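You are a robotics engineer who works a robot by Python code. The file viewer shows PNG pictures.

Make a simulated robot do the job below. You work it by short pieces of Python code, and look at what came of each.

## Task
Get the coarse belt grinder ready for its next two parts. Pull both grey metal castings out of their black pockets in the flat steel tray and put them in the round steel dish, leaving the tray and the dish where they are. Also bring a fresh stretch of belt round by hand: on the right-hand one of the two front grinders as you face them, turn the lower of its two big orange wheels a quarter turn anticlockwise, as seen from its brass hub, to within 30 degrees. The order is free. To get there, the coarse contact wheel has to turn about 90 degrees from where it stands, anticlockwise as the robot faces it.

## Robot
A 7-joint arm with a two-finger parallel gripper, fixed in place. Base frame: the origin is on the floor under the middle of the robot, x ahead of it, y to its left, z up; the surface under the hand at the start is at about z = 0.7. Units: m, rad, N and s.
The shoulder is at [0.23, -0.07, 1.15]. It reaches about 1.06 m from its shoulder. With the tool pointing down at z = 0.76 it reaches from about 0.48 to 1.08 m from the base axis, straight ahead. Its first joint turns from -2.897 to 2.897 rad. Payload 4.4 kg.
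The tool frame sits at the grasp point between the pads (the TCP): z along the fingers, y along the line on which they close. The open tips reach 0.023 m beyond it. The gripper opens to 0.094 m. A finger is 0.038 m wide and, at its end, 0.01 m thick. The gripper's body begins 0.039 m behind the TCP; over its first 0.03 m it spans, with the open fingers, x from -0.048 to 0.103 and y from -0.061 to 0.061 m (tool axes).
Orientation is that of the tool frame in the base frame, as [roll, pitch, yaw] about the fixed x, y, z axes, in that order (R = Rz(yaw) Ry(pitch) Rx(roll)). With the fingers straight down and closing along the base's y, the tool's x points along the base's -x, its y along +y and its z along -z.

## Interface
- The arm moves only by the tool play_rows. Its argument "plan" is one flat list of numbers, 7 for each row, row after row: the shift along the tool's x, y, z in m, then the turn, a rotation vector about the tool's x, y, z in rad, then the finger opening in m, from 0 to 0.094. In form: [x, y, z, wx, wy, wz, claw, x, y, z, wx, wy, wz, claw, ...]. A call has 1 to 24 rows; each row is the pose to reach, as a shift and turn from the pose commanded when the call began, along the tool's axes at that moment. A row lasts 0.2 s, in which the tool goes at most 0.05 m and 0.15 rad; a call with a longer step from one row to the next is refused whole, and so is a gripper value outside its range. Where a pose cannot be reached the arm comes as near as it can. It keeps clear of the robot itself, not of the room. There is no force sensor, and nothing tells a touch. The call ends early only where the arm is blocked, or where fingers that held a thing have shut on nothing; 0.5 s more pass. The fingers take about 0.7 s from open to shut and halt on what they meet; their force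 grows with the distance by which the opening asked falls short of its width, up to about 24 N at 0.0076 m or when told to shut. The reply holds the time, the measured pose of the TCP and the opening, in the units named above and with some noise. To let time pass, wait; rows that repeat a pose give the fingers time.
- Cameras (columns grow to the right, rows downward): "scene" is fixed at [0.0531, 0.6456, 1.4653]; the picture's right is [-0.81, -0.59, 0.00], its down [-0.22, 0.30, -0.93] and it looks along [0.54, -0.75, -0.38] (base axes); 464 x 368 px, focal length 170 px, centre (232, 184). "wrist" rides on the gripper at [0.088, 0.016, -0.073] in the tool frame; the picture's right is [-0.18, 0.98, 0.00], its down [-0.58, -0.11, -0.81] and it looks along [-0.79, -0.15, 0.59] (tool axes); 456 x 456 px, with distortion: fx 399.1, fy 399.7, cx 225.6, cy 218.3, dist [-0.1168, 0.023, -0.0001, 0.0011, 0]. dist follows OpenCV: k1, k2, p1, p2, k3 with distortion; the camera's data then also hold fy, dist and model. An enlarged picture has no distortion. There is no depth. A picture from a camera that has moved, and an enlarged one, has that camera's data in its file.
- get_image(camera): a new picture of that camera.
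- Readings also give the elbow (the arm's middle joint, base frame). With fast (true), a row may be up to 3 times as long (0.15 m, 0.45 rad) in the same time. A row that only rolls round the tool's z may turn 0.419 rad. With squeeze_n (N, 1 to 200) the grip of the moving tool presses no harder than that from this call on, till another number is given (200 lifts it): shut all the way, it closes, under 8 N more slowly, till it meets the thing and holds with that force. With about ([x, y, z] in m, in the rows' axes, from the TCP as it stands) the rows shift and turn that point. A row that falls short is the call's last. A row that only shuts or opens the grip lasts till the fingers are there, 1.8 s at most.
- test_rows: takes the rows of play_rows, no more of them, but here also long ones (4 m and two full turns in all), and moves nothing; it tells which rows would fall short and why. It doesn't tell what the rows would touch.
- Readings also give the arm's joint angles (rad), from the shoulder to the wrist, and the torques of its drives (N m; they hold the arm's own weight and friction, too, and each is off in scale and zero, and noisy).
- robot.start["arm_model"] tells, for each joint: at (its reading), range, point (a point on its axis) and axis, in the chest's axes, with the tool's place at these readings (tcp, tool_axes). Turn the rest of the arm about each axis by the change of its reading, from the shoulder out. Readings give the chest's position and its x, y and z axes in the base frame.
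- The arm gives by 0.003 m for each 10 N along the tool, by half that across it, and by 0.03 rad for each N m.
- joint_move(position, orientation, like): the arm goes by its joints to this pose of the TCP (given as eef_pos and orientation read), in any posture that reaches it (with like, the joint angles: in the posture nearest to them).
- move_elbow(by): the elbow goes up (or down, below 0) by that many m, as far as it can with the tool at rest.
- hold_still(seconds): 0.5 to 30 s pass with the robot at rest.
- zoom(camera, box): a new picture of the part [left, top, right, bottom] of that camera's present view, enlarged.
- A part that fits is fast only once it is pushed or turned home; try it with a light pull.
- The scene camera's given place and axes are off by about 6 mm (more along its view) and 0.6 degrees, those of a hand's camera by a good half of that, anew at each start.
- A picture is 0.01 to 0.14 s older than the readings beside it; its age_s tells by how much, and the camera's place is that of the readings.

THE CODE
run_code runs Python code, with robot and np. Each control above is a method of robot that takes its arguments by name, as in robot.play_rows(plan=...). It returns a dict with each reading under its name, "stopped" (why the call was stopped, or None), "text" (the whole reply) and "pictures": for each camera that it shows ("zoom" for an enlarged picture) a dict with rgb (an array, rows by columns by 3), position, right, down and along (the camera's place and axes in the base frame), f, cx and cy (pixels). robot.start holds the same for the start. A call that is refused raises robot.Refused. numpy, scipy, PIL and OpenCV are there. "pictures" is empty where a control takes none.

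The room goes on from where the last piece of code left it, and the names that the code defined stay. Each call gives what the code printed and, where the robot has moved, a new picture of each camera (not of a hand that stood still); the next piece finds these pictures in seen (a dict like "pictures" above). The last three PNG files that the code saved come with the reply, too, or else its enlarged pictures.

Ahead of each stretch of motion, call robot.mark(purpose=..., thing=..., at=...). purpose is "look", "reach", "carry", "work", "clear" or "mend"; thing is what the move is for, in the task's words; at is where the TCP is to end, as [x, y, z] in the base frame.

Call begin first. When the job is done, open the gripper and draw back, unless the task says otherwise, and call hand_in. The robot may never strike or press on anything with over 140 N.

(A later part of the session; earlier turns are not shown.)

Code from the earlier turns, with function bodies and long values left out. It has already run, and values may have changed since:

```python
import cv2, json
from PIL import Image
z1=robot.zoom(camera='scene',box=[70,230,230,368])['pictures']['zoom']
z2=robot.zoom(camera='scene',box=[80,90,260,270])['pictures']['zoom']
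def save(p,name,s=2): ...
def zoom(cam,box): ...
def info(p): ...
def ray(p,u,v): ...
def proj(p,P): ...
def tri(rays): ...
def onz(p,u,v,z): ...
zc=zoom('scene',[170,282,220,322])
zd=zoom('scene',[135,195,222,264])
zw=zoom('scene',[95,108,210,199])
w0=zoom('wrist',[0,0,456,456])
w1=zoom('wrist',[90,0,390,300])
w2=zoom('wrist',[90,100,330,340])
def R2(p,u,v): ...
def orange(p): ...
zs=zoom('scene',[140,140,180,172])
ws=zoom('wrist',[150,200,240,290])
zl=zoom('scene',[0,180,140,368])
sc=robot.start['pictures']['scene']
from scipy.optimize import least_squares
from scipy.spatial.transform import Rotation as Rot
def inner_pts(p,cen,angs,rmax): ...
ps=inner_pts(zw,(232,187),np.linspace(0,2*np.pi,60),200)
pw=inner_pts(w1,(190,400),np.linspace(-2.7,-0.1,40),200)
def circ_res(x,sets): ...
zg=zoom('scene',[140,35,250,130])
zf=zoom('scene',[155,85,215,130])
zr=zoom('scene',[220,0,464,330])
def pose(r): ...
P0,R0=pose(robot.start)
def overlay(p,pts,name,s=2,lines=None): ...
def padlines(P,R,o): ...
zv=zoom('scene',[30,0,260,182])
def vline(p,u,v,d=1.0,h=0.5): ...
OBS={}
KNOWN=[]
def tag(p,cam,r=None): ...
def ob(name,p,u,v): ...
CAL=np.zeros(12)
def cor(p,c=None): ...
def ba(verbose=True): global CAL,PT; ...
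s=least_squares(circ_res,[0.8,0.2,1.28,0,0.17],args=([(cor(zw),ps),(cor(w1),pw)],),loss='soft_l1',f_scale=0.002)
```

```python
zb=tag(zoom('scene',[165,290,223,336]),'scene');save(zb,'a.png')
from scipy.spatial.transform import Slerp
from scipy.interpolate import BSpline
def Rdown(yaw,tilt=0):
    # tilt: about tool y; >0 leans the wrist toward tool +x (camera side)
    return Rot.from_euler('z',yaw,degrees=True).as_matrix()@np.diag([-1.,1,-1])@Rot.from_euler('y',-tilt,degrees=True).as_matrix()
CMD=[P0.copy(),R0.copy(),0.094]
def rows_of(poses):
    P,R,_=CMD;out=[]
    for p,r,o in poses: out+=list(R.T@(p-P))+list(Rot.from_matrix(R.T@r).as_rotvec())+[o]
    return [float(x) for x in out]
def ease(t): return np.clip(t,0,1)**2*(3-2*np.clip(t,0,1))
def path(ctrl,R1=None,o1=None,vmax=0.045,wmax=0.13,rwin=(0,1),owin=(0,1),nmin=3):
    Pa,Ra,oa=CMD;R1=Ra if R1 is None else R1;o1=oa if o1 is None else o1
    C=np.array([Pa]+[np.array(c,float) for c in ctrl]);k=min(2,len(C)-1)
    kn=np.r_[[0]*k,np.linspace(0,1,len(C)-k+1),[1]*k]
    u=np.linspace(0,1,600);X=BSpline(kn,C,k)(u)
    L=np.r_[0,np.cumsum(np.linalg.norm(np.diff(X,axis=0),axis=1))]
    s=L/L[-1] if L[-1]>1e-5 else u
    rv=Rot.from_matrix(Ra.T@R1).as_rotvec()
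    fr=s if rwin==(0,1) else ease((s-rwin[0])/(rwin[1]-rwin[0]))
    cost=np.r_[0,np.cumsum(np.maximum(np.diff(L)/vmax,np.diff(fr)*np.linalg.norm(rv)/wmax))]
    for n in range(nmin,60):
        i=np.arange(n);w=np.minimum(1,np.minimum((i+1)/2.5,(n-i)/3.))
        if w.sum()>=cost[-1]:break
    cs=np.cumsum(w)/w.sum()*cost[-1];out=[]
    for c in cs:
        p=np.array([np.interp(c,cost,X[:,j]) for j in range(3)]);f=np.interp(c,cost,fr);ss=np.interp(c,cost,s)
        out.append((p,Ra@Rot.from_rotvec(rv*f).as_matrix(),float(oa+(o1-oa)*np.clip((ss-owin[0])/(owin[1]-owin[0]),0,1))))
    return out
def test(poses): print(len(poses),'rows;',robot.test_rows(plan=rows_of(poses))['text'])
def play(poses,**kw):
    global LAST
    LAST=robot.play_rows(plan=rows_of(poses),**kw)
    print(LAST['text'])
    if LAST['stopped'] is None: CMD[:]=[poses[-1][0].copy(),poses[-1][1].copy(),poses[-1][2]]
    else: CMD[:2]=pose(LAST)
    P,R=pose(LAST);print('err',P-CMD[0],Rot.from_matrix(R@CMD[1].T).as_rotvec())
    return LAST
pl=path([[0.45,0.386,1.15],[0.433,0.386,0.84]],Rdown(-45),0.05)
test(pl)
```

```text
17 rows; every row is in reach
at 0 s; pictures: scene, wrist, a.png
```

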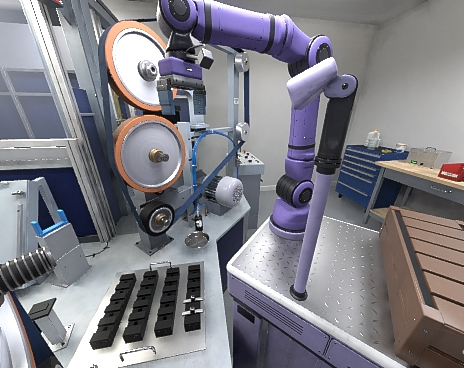

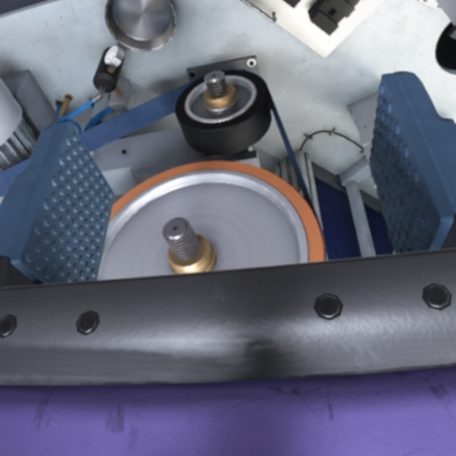

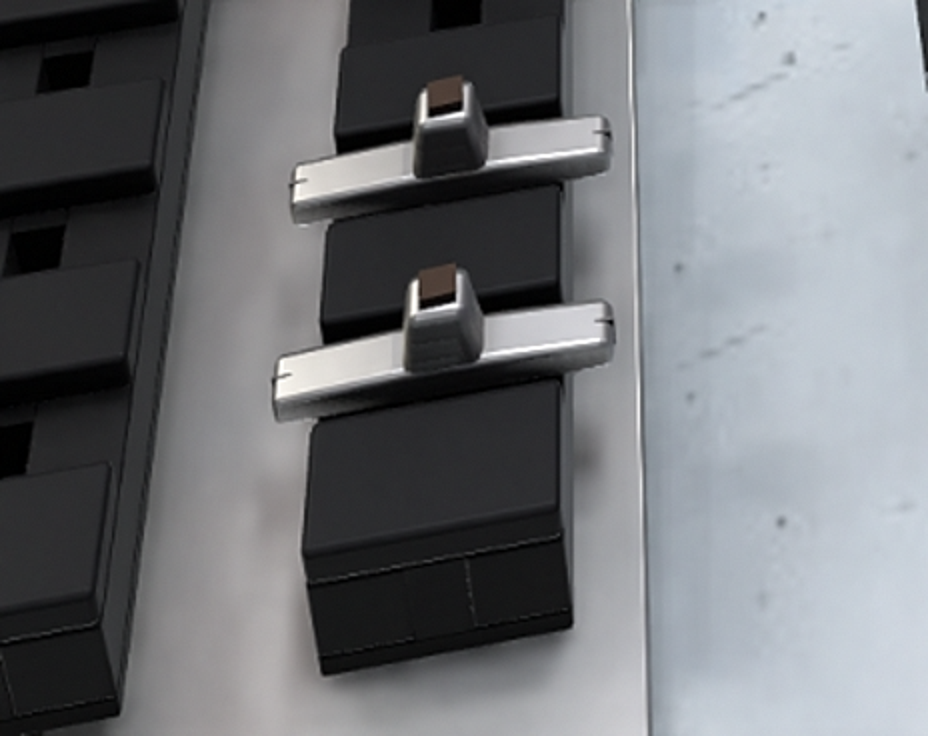

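```python
def avgzoom(cam,box,n=6):
    L=[zoom(cam,box) for _ in range(n)];p=dict(L[0]);p['rgb']=np.mean([l['rgb'].astype(float) for l in L],0);return p
WB=[105,115,205,194]
wref=tag(avgzoom('scene',WB,8),'scene')
robot.mark(purpose='reach',thing='first grey metal casting',at=[0.433,0.386,0.76])
play(pl)
def wz(box): return tag(zoom('wrist',box),'wrist',LAST)
def sz(box): return tag(zoom('scene',box),'scene')
a0=wz([0,0,456,456]);save(a0,'a.png')
a1=wz([110,0,330,220]);save(a1,'b.png')
sa=sz([140,230,260,325]);save(sa,'c.png')
```

```text
time_s: 4.0
eef_pos: [0.4318, 0.3868, 0.8399]
orientation: [-3.141, 0.0, 2.362]
opening: 0.0501
joint angles: [-1.18, 0.874, -0.028, 2.091, 0.113, 0.176, 1.831]
joint torques: [0.39, -42.05, -0.45, -2.74, -0.1, -0.1, -0.04]
elbow: [0.3766, 0.286, 1.4155]
joints allow a turn about the tool's z of: [2.269, -6.109]
chest position: [0.2316, 0.0, 1.1502]
chest axes: [[1.0, 0.0, -0.0011], [0.0, 1.0, -0.0007], [0.0011, 0.0007, 1.0]]
err [-0.0012  0.0008 -0.0001] [-0.0004  0.0004  0.0058]
at 4 s; pictures: scene, wrist, a.png, b.png, c.png
```

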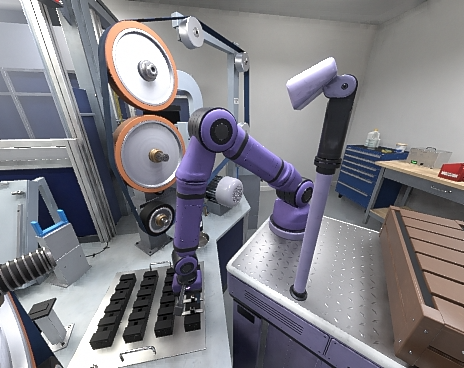

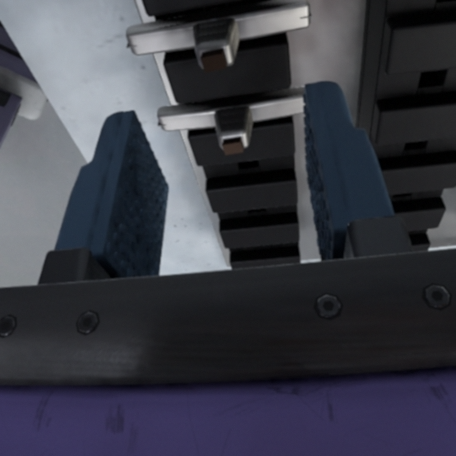

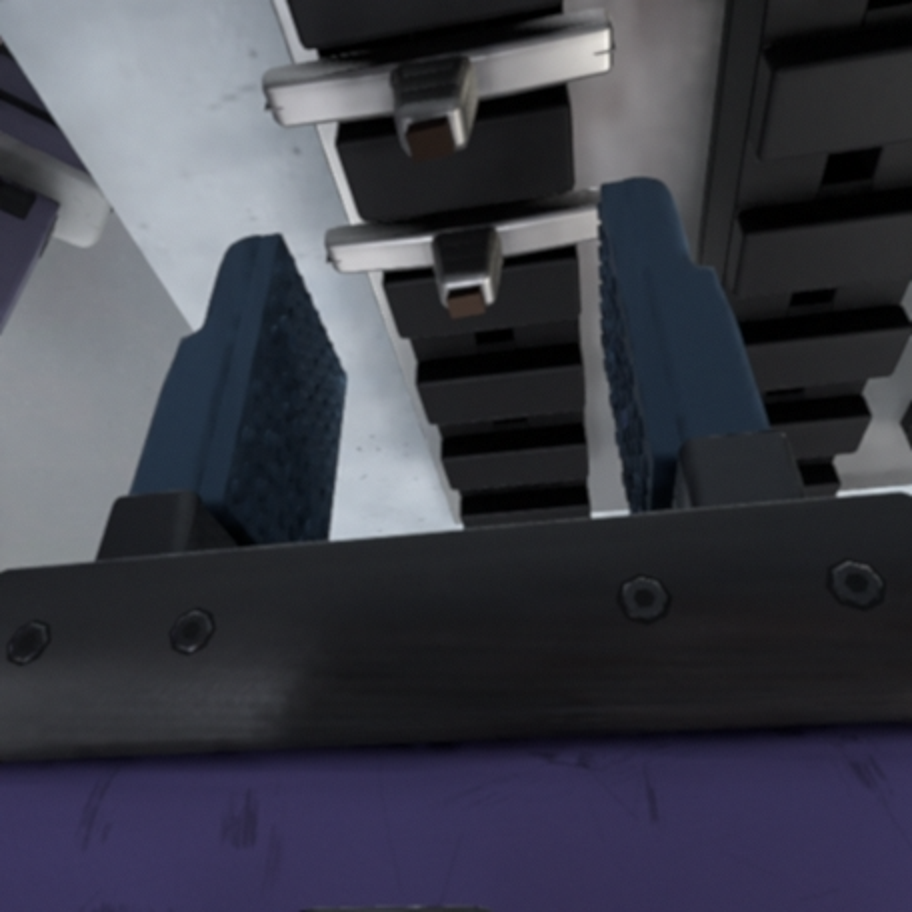

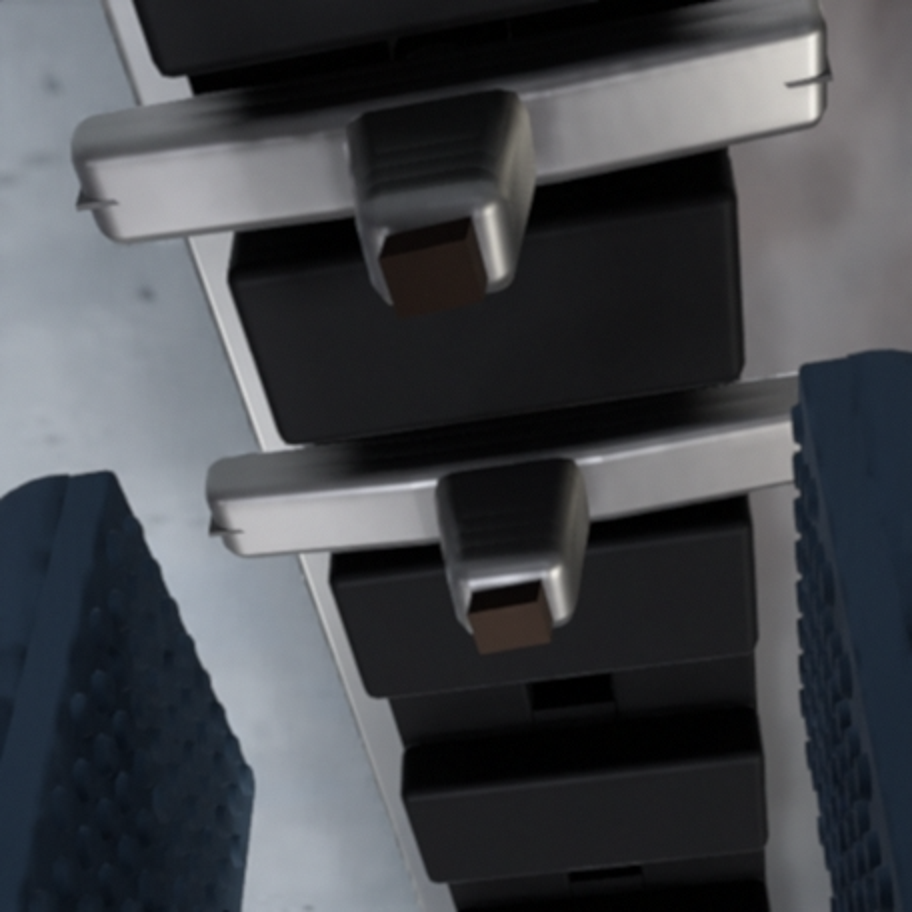

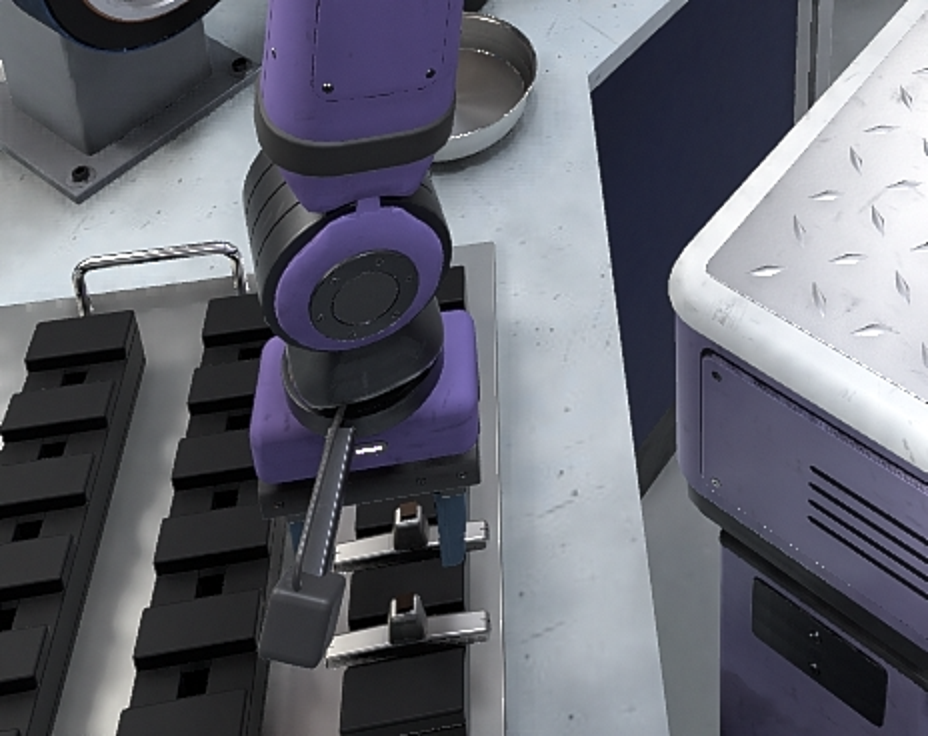

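```python
ob('Btop',zc,414,469);ob('Btop',a1,433,279)
ob('Atop',zc,424,252);ob('Atop',a1,511,629)
ob('Bin+',zc,246,579);ob('Bin+',a1,786,84)
ob('Bin-',zc,595,517);ob('Bin-',a1,119,203)
ob('Ain-',zc,593,299);ob('Ain-',a1,244,531)
ob('hole_far+',zc,409,141);ob('hole_far+',a1,613,700)
ob('hole_far-',zc,466,134);ob('hole_far-',a1,533,709)
sb=sz([160,262,225,314]);
save(np.clip(255*(sb['rgb']/255.)**0.6,0,255),'a.png')
a2=wz([200,0,456,256]);save(np.clip(255*(a2['rgb']/255.)**0.6,0,255),'b.png')
ba()
overlay(cor(sb),None,'c.png',lines=padlines(*pose(LAST),0.05))
```

```text
CAL [ 0.0106 -0.0067 -0.0077  0.0067  0.0081 -0.006   0.0003 -0.0008  0.0005
  0.0019 -0.0015 -0.0044]
shaft [0.7428 0.1975 1.269 ] [0.6, 0.5]
sshaft [0.7621 0.2349 0.9299] [0.0, 0.0]
dish [0.7265 0.0798 0.7047] [0.7, 0.5]
boltR [0.8935 0.1515 0.7114] [0.7, 0.6]
boltL [0.8898 0.2954 0.7103] [0.2, 0.2]
trayc [0.9112 0.4688 0.6999] [0.3, 0.3]
gauge [0.7542 0.0179 0.8048] [0.1, 0.1]
armbolt [0.9083 0.0086 0.9342] [0.3, 0.3]
plateL [0.8802 0.306  0.6964] [0.6, 0.5]
plateR [0.8821 0.1394 0.7029] [0.3, 0.3]
Btop [0.4285 0.3865 0.7714] [0.3, 0.1]
Atop [0.461  0.3543 0.7727] [0.4, 0.2]
Bin+ [0.4556 0.4116 0.7435] [0.0, 0.0]
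Bin- [0.4033 0.3614 0.7471] [0.2, 0.1]
Ain- [0.4361 0.3291 0.7478] [0.1, 0.0]
hole_far+ [0.5047 0.3225 0.7358] [0.4, 0.2]
hole_far- [0.4957 0.3131 0.7353] [0.0, 0.0]
[0.6, 0.4, 0.6, 0.2, 0.5, 0.4, 0.1]
at 4 s; pictures: a.png, b.png, c.png
```

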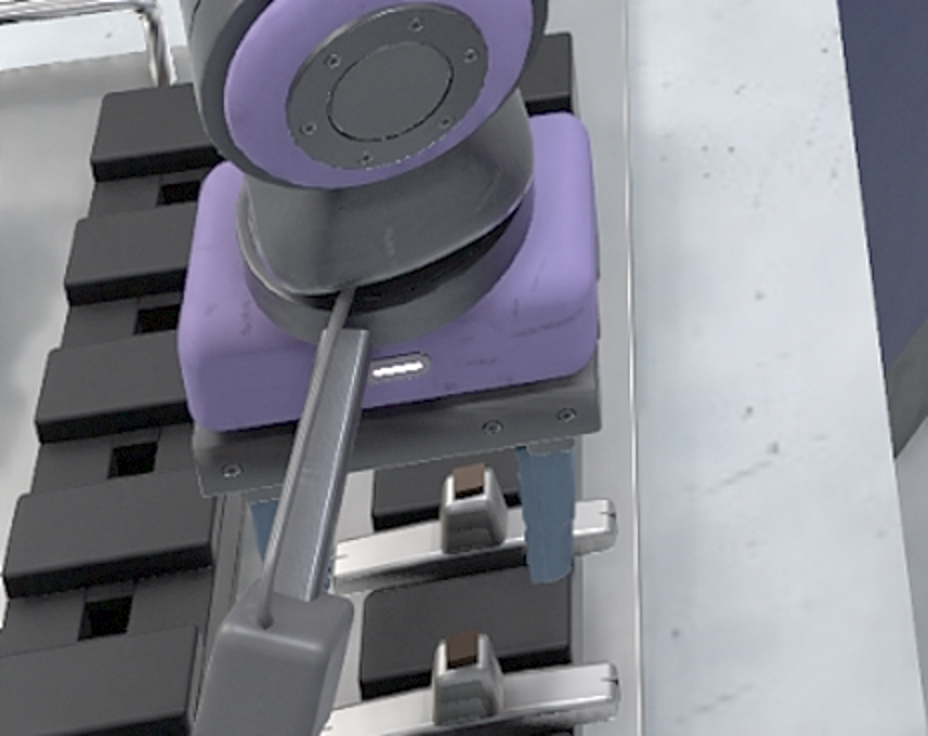

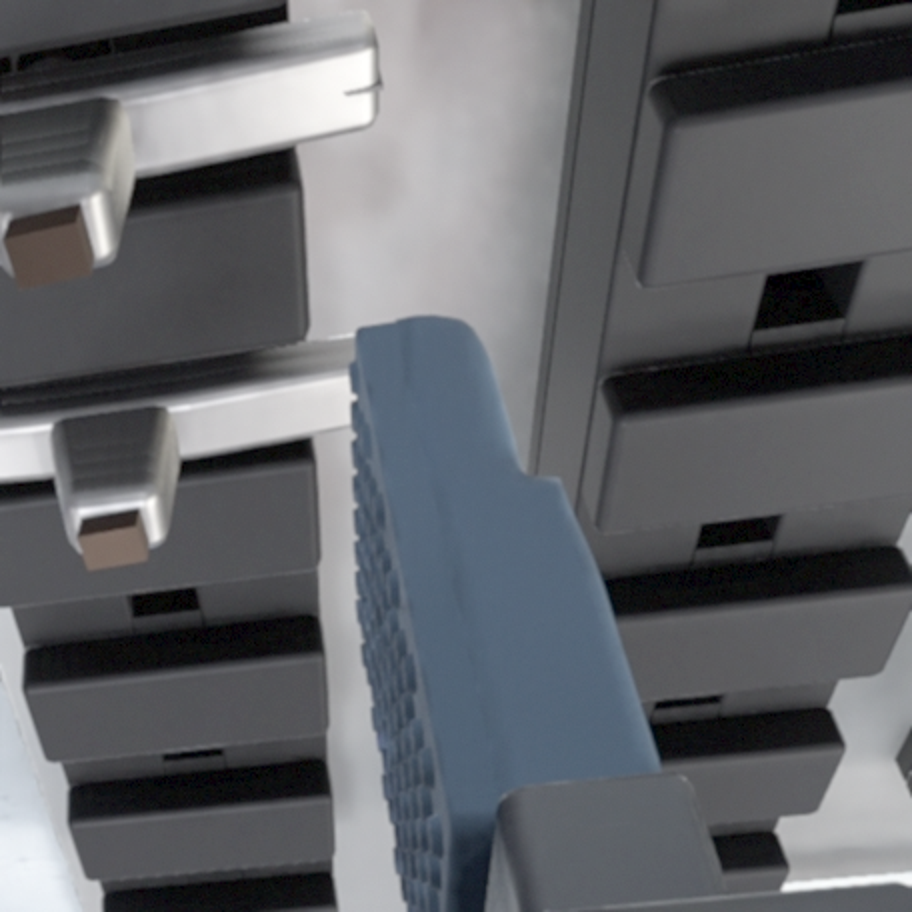

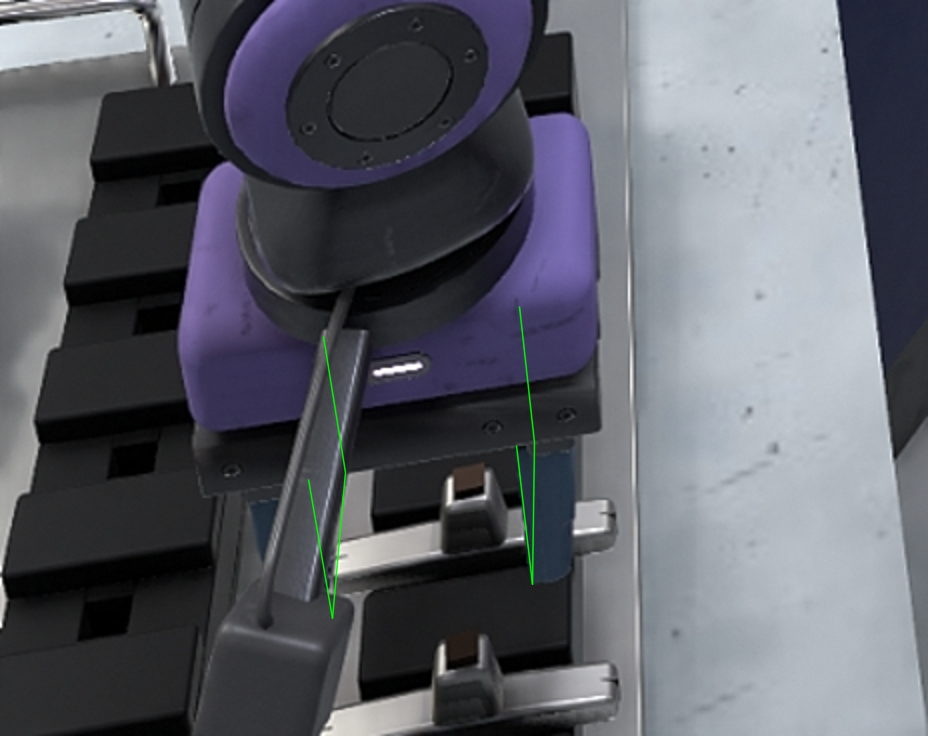

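```python
Pm,Rm=pose(LAST)
KNOWN.append((sb,531/2,584/2,Pm+Rm@np.array([0.019,-0.025,0.023])))
ob('h2-',sb,133,598);ob('h2-',a2,752,347);ob('h2+',sb,86,604);ob('h2+',a2,844,335)
ba(False);print({k:PT[k] for k in('Btop','Atop','Bin+','Bin-','h2-','h2+','dish')})
robot.mark(purpose='reach',thing='first grey metal casting',at=[0.429,0.386,0.773])
play(path([[0.4297,0.3858,0.773]],Rdown(-45.3),0.042,vmax=0.03))
b1=wz([90,40,350,300]);save(b1,'a.png')
```

```text
{'Btop': array([0.4287, 0.3858, 0.7701]), 'Atop': array([0.4626, 0.3522, 0.7697]), 'Bin+': array([0.4514, 0.4143, 0.7521]), 'Bin-': array([0.4031, 0.3612, 0.7468]), 'h2-': array([0.5293, 0.42  , 0.7445]), 'h2+': array([0.5398, 0.4286, 0.743 ]), 'dish': array([0.7214, 0.0814, 0.7109])}
time_s: 5.3
eef_pos: [0.428, 0.3859, 0.777]
orientation: [3.141, 0.003, 2.354]
opening: 0.0432
joint angles: [-1.175, 1.009, -0.017, 2.037, 0.134, 0.096, 1.819]
joint torques: [0.18, -39.35, -0.06, -1.6, 0.0, -0.22, -0.03]
elbow: [0.3915, 0.3124, 1.3643]
joints allow a turn about the tool's z of: [2.269, -6.109]
chest position: [0.2315, -0.0001, 1.1502]
chest axes: [[1.0, -0.0001, -0.001], [0.0001, 1.0, -0.0006], [0.001, 0.0006, 1.0]]
err [-0.0017  0.0001  0.004 ] [-0.0017 -0.0025  0.003 ]
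at 5 s; pictures: scene, wrist, a.png
```

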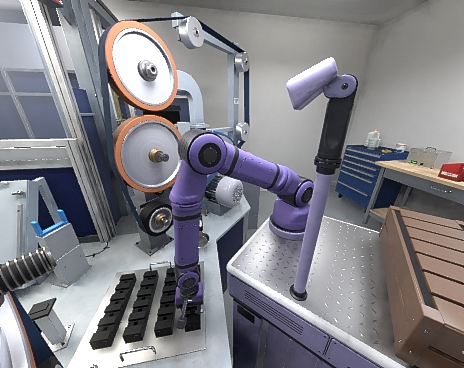

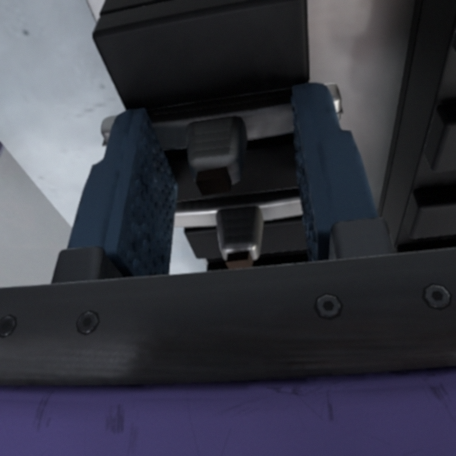

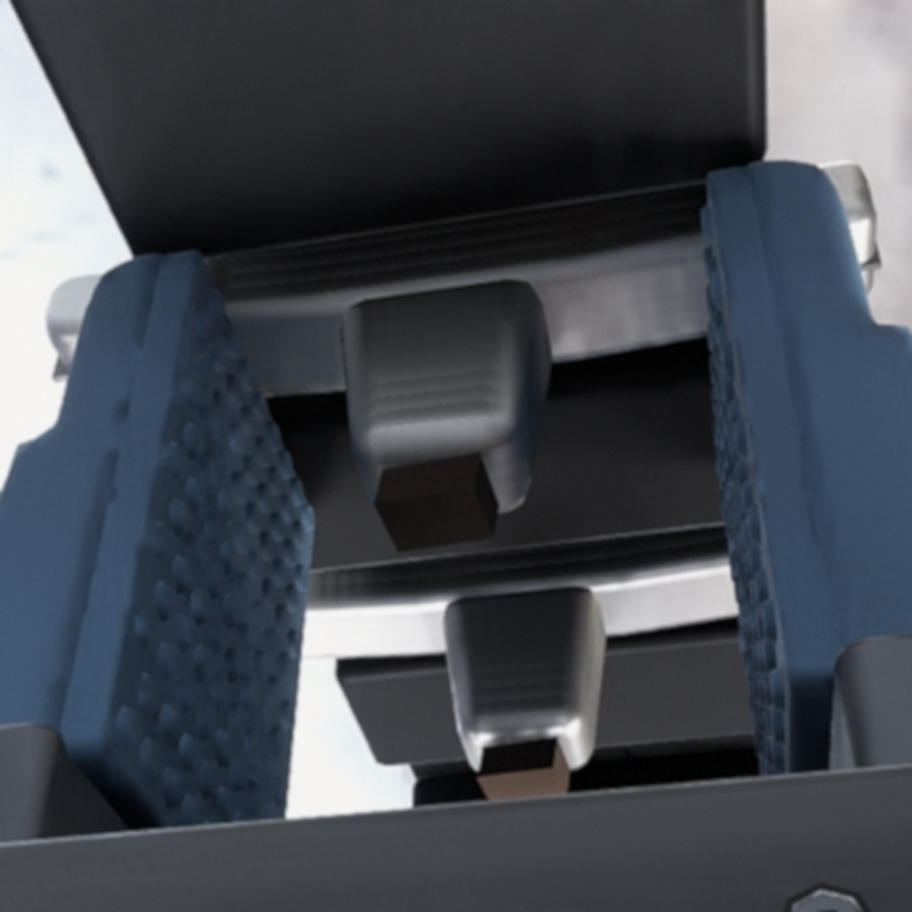

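```python
ob('Btop',b1,437,519)
ob('Bc1',a1,394,317);ob('Bc1',b1,398,551)
ob('Bc2',a1,485,303);ob('Bc2',b1,494,536)
ob('Ac1',a1,471,614);ob('Ac1',b1,479,775)
ob('Ac2',a1,543,603);ob('Ac2',b1,555,765)
ob('Bend-',a1,77,207);ob('Bend-',b1,53,377);ob('Bend-',zc,617,516)
ob('Bend+',a1,831,76);ob('Bend+',b1,881,262);ob('Bend+',zc,223,585)
ba()
```

```text
CAL [ 0.0111 -0.0024 -0.01    0.0026  0.0059 -0.0124  0.0006 -0.0001  0.0006
  0.0103 -0.002  -0.006 ]
shaft [0.7427 0.1962 1.27  ] [0.0, 0.0]
sshaft [0.7637 0.2308 0.9287] [0.1, 0.1]
dish [0.73   0.072  0.7002] [0.6, 0.4]
boltR [0.896  0.1452 0.7098] [0.6, 0.5]
boltL [0.8913 0.2902 0.7092] [0.5, 0.5]
trayc [0.9116 0.464  0.6996] [1.0, 1.1]
gauge [0.7579 0.0102 0.8014] [0.4, 0.3]
armbolt [0.9108 0.0031 0.9342] [0.4, 0.3]
plateL [0.8818 0.3007 0.6952] [0.2, 0.2]
plateR [0.8848 0.1329 0.7011] [0.3, 0.3]
Btop [0.4274 0.3869 0.7731] [0.9, 0.9, 0.6]
Atop [0.4622 0.3522 0.7703] [0.2, 0.1]
Bin+ [0.4508 0.4141 0.7531] [0.7, 0.3]
Bin- [0.4029 0.3611 0.7476] [0.1, 0.0]
Ain- [0.4361 0.3279 0.7472] [0.1, 0.1]
hole_far+ [0.5068 0.3192 0.7322] [0.4, 0.2]
hole_far- [0.4972 0.3102 0.7325] [0.0, 0.0]
h2- [0.5309 0.4188 0.7421] [1.5, 0.6]
h2+ [0.5414 0.4274 0.7406] [1.1, 0.5]
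Bc1 [0.4263 0.3821 0.7741] [0.2, 0.2]
Bc2 [0.4329 0.3878 0.7731] [0.7, 0.7]
Ac1 [0.4546 0.3541 0.774 ] [0.7, 0.6]
Ac2 [0.4608 0.3599 0.7734] [0.7, 0.7]
Bend- [0.3989 0.3587 0.7489] [0.8, 0.8, 0.2]
Bend+ [0.4561 0.4159 0.7481] [0.2, 0.1, 0.5]
[1.5, 0.5, 0.7, 0.5, 0.8, 0.2, 0.4, 0.4]
at 5 s; pictures: none, as the robot has not moved
```

```python
robot.mark(purpose='reach',thing='first grey metal casting',at=[0.428,0.387,0.778])
Pg=np.array([0.4287,0.3865,0.7778]);Rg=CMD[1].copy()
play([(Pg,Rg,0.028),(Pg,Rg,0.0)])
if 0.006<LAST['opening']<0.022:
    g1=wz([90,40,350,300]);save(g1,'a.png')
    robot.mark(purpose='work',thing='pull first grey metal casting out of its pocket',at=[0.429,0.387,0.84])
    play(path([Pg+[0,0,0.062]],vmax=0.014))
    g2=wz([90,0,350,260]);save(g2,'b.png')
    s2=sz([160,272,225,324]);save(s2,'c.png')
```

```text
time_s: 6.0
eef_pos: [0.4296, 0.3886, 0.779]
orientation: [3.139, 0.002, 2.353]
opening: 0.0179
joint angles: [-1.18, 1.005, -0.019, 2.037, 0.138, 0.098, 1.822]
joint torques: [0.69, -42.05, -0.45, -2.43, -0.04, -0.49, -0.02]
elbow: [0.3899, 0.3167, 1.3648]
joints allow a turn about the tool's z of: [2.269, -6.109]
chest position: [0.2315, -0.0001, 1.1502]
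chest axes: [[1.0, 0.0, -0.001], [0.0, 1.0, -0.0006], [0.001, 0.0006, 1.0]]
err [0.0009 0.0021 0.0012] [ 0.0004 -0.0032  0.002 ]
time_s: 8.3
eef_pos: [0.4267, 0.3871, 0.8395]
orientation: [3.139, 0.002, 2.353]
opening: 0.0178
joint angles: [-1.199, 0.873, -0.038, 2.096, 0.15, 0.171, 1.813]
joint torques: [-0.06, -42.72, -0.51, -3.03, 0.07, -0.02, 0.03]
elbow: [0.3716, 0.2863, 1.4206]
joints allow a turn about the tool's z of: [2.094, -6.109]
chest position: [0.2316, 0.0, 1.1502]
chest axes: [[1.0, 0.0, -0.0011], [0.0, 1.0, -0.0007], [0.0011, 0.0007, 1.0]]
err [-0.002   0.0006 -0.0003] [ 0.0004 -0.0032  0.002 ]
at 8 s; pictures: scene, wrist, a.png, b.png, c.png
```

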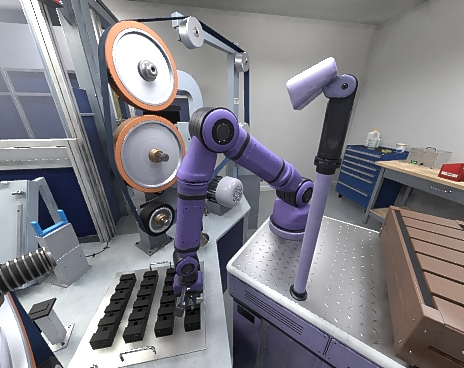

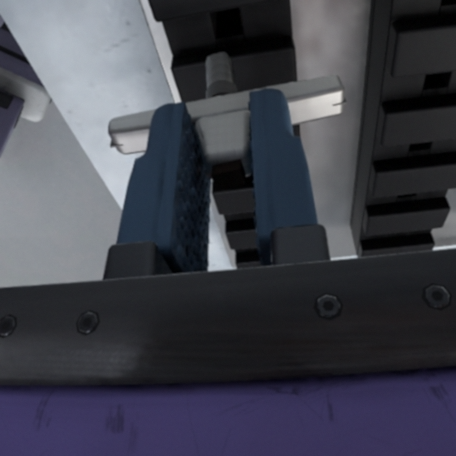

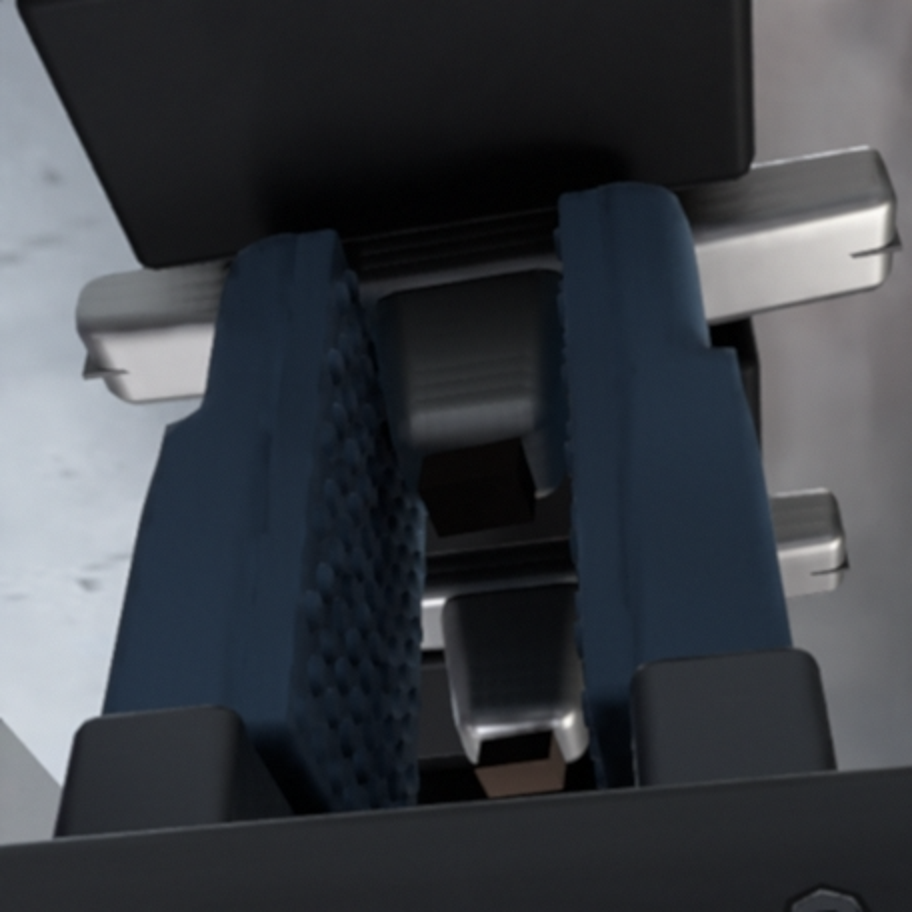

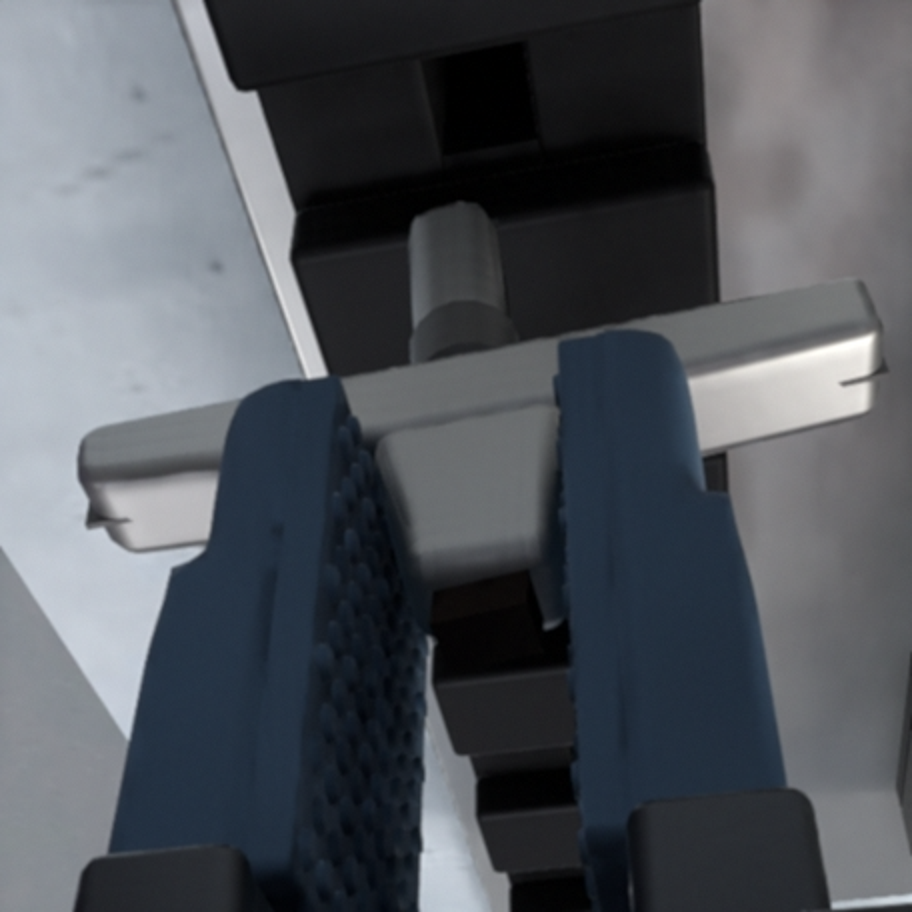

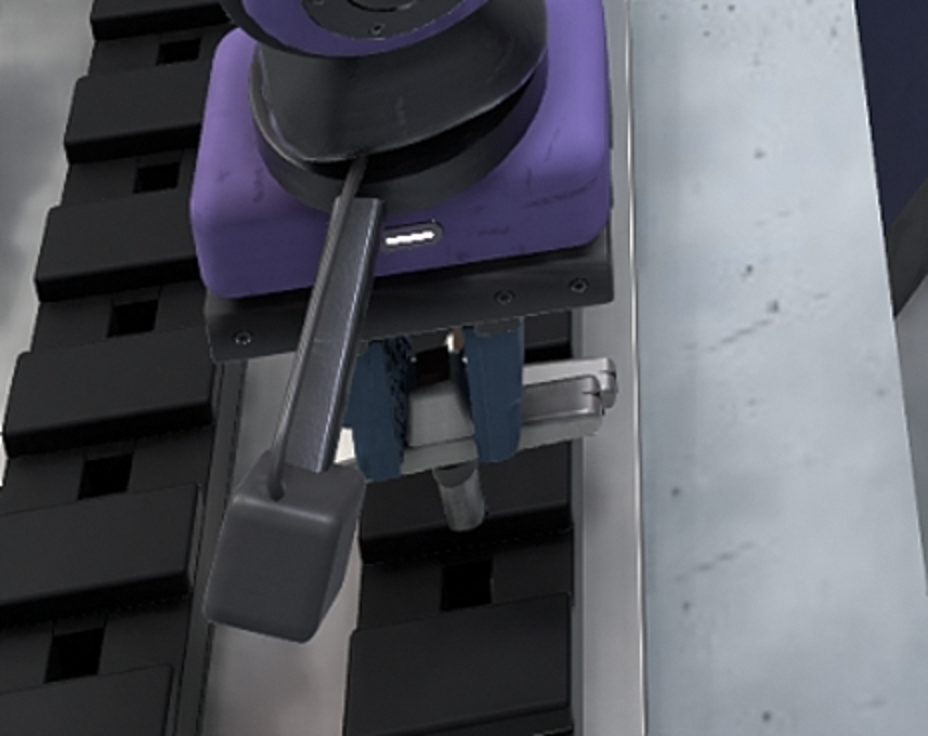

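```python
Pm,Rm=pose(LAST)
def intool(p,u,v,x):
    o,d=ray(cor(p),u/2,v/2);o=Rm.T@(o-Pm);d=Rm.T@d;return o+d*(x-o[0])/d[0]
print('stem tip',intool(g2,457,203,0.005),intool(g2,457,203,0.006),'collar',intool(g2,460,300,0.006),'ends',intool(g2,86,527,0),intool(g2,888,370,0),intool(s2,466,530,0.005))
rim_s=[(531,492),(545,452),(580,420),(630,397),(690,389),(745,400),(783,428),(795,462),(783,500),(750,535),(700,560),(650,568),(595,562),(550,535)]
rim_w=[(48,45),(58,95),(90,140),(135,167),(180,174),(225,160),(258,125),(270,75),(258,30),(60,2)]
bot_s=[(556,520),(575,482),(620,452),(680,438),(735,447),(770,475)]
bot_w=[(73,50),(88,95),(125,130),(175,141),(220,125),(248,88),(250,50)]
def hc(x,sets):
    return np.array([np.linalg.norm(onz(cor(p),u/2,v/2,x[2])[:2]-x[:2])-x[3] for p,pts in sets for u,v in pts])
for sets in ([(zd,rim_s),(w1,rim_w)],[(zd,bot_s),(w1,bot_w)]):
    s=least_squares(hc,[0.73,0.07,0.72,0.06],args=(sets,));print(s.x,np.std(s.fun))
print('reg top',tri([R2(cor(zd),668,172),R2(cor(w1),45,308)]))
print('tray corner',onz(cor(z1),376,83,0.70),'block end',onz(cor(z1),365,92,0.745),onz(cor(z1),335,95,0.745),'handle',onz(cor(z1),286,86,0.74),onz(cor(z1),232,92,0.74))
s=least_squares(circ_res,[0.8,0.2,1.28,0,0.17],args=([(cor(zw),ps),(cor(w1),pw)],),loss='soft_l1',f_scale=0.002);print(s.x,np.std(s.fun))
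```

```text
stem tip [ 0.005  -0.0004  0.0687] [ 0.006  -0.0002  0.067 ] collar [0.006  0.0004 0.0486] ends [ 0.     -0.0398  0.0282] [0.     0.042  0.0355] [ 0.005  -0.0015  0.0681]
[0.7258 0.0762 0.7348 0.0761] 0.0012818961686459924
[0.7308 0.0713 0.7012 0.0645] 0.001048600527825335
reg top (array([ 0.8187, -0.0284,  0.8521]), [0.0013065140284875803, 0.0013065140284873296])
tray corner [0.5976 0.1521 0.7   ] block end [0.5678 0.2092 0.745 ] [0.6092 0.247  0.745 ] handle [0.7072 0.285  0.74  ] [0.7795 0.3539 0.74  ]
[0.813  0.1971 1.2692 0.0392 0.1594] 0.0004643133570111835
at 8 s; pictures: none, as the robot has not moved
```

```python
DC=np.array([0.727,0.075,0.703]);ex=np.array([-0.7071,0.7071,0]);ey=np.array([0.7071,0.7071,0])
Rp=Rdown(-45,35);print(Rp)
tip1=DC-0.046*ex+0.008*ey+[0,0,0.003]
Pp1=tip1-Rp@np.array([0,0,0.068]);print(Pp1)
pl=path([[0.47,0.345,0.875],[Pp1[0]-0.015,Pp1[1]+0.015,0.875],Pp1+[0,0,0.035]+0.004*ex],Rp,vmax=0.04)
test(pl)
robot.mark(purpose='carry',thing='first grey metal casting to the round steel dish',at=[float(x) for x in Pp1])
play(pl)
d0=wz([0,0,456,456]);save(d0,'a.png')
s3=sz([150,195,240,266]);save(s3,'b.png')
def circ(c,r,n=None):
    t=np.linspace(0,2*np.pi,80)
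    if n is None:return np.array(c)+r*np.c_[np.cos(t),np.sin(t),0*t]
    e1=np.cross([0,0,1],n);return np.array(c)+r*(np.outer(np.cos(t),e1)+np.outer(np.sin(t),[0,0,1]))
overlay(cor(d0),[tip1],'c.png',lines=[circ([0.727,0.075,0.735],0.076)[45:],circ([0.727,0.075,0.735],0.076)[:15],circ(DC,0.064)[45:],circ(DC,0.064)[:15]])
```

```text
[[-0.5792  0.7071  0.4056]
 [ 0.5792  0.7071 -0.4056]
 [-0.5736  0.     -0.8192]]
[0.7376 0.0757 0.7617]
14 rows; every row is in reach
time_s: 11.6
eef_pos: [0.7364, 0.0792, 0.7957]
orientation: [3.139, 0.605, 2.359]
opening: 0.0178
joint angles: [-1.042, 1.211, -0.66, 2.059, -0.093, -0.054, 1.653]
joint torques: [0.84, -42.54, -6.49, -0.26, -0.02, 0.01, 0.0]
elbow: [0.4785, 0.3023, 1.2837]
joints allow a turn about the tool's z of: [2.967, -5.76]
chest position: [0.2319, -0.0002, 1.1501]
chest axes: [[1.0, -0.0001, -0.0013], [0.0001, 1.0, -0.0005], [0.0013, 0.0005, 1.0]]
err [ 0.0016  0.0007 -0.001 ] [0.0056 0.0027 0.0043]
at 12 s; pictures: scene, wrist, a.png, b.png, c.png
```

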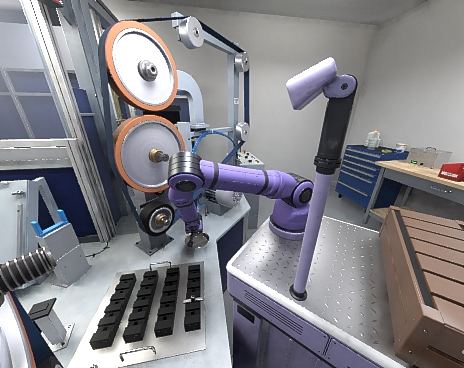

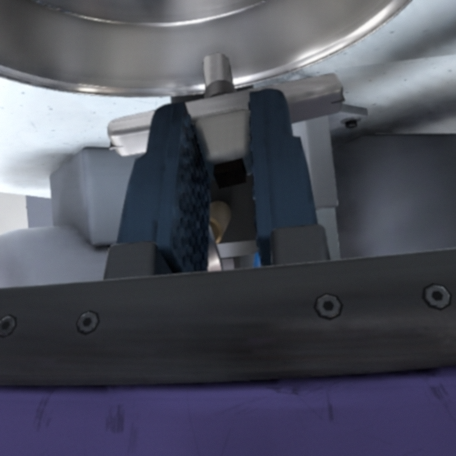

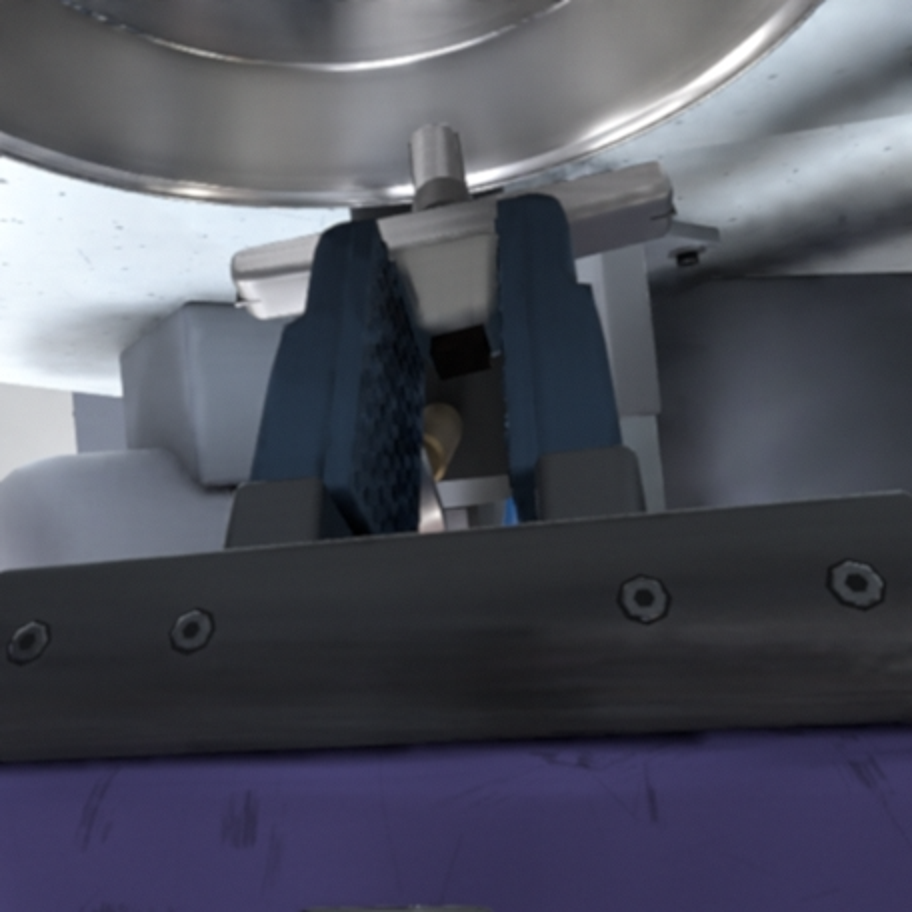

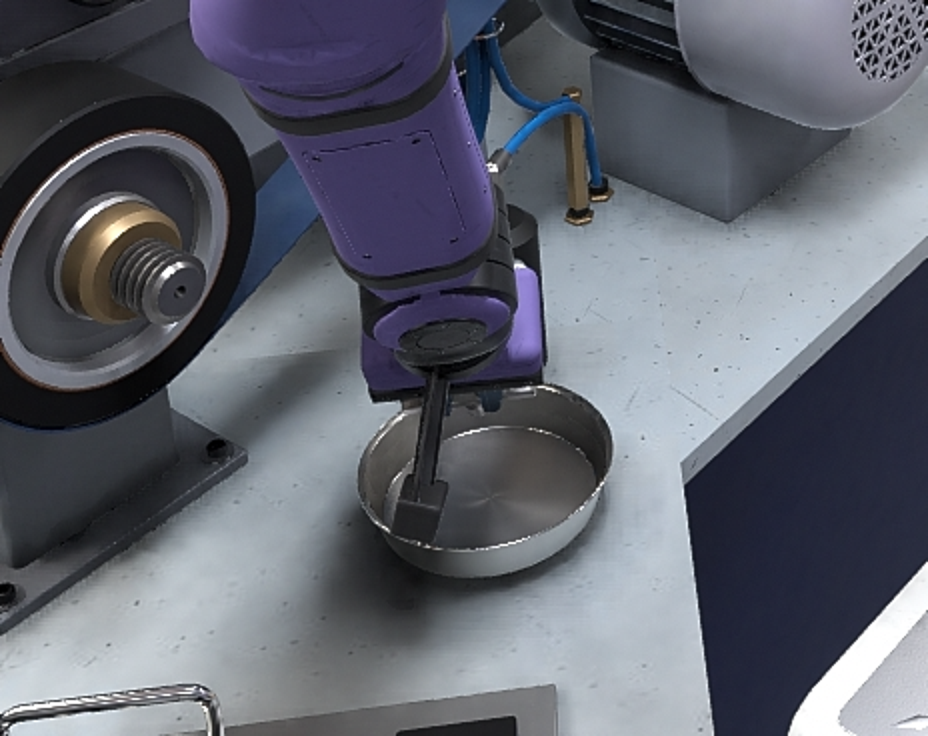

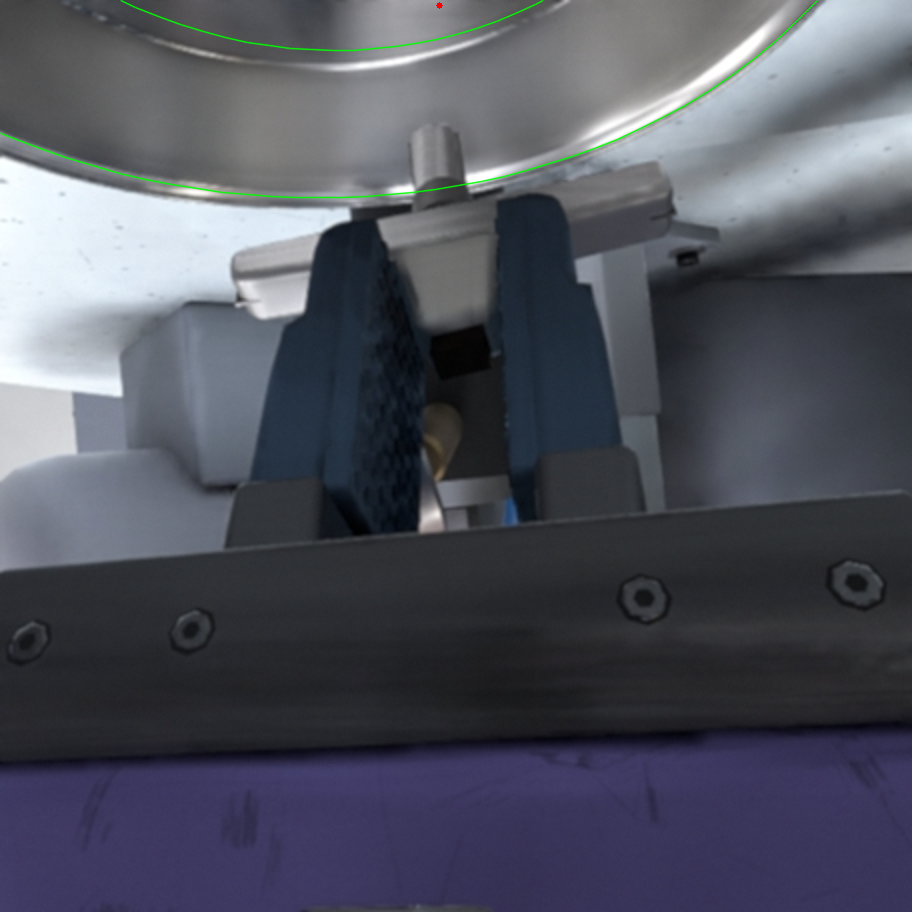

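```python
rim_d=[(0,137),(100,178),(200,198),(300,203),(400,196),(560,163),(650,124),(750,63),(815,4)]
bot_d=[(110,14),(200,52),(300,67),(370,65),(450,48),(560,5)]
for sets in ([(zd,rim_s),(w1,rim_w),(d0,rim_d)],[(zd,bot_s),(w1,bot_w),(d0,bot_d)]):
    s=least_squares(hc,[0.73,0.07,0.72,0.06],args=(sets,));print(s.x,np.std(s.fun))
Pp1=Pp1+[-0.001,0,0.002]
play(path([Pp1],vmax=0.014))
d1=wz([0,0,456,456]);save(d1,'a.png')
robot.mark(purpose='clear',thing='first grey metal casting',at=[float(x) for x in Pp1])
play([(Pp1,Rp,0.022),(Pp1,Rp,0.042)])
d2=wz([0,0,456,456]);save(d2,'b.png')
s4=sz([172,220,222,260]);save(s4,'c.png')
```

```text
[0.7238 0.0774 0.7373 0.076 ] 0.0014035733895121502
[0.7276 0.0731 0.7056 0.0643] 0.0013694792498240022
time_s: 13.0
eef_pos: [0.736, 0.079, 0.7679]
orientation: [3.139, 0.605, 2.359]
opening: 0.0082
joint angles: [-1.031, 1.274, -0.642, 2.023, -0.066, -0.073, 1.66]
joint torques: [1.34, -37.45, -6.56, 0.08, 0.16, 0.02, 0.01]
elbow: [0.4847, 0.3053, 1.2573]
joints allow a turn about the tool's z of: [3.84, -4.712]
chest position: [0.2316, 0.0, 1.1502]
chest axes: [[1.0, 0.0001, -0.0011], [-0.0001, 1.0, -0.0006], [0.0011, 0.0006, 1.0]]
err [-0.0006  0.0033  0.0042] [0.0056 0.0027 0.0043]
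time_s: 14.0
eef_pos: [0.7363, 0.077, 0.7637]
orientation: [-3.138, 0.608, 2.361]
opening: 0.042
joint angles: [-1.03, 1.285, -0.644, 2.018, -0.065, -0.073, 1.66]
joint torques: [-0.07, -41.9, -6.44, 0.0, 0.15, -0.03, 0.03]
elbow: [0.4878, 0.3082, 1.2476]
joints allow a turn about the tool's z of: [3.84, -4.712]
chest position: [0.232, -0.0003, 1.1501]
chest axes: [[1.0, -0.0001, -0.0013], [0.0001, 1.0, -0.0005], [0.0013, 0.0005, 1.0]]
err [-0.0003  0.0013 -0.    ] [-0.0001  0.0041  0.0027]
at 14 s; pictures: scene, wrist, a.png, b.png, c.png
```

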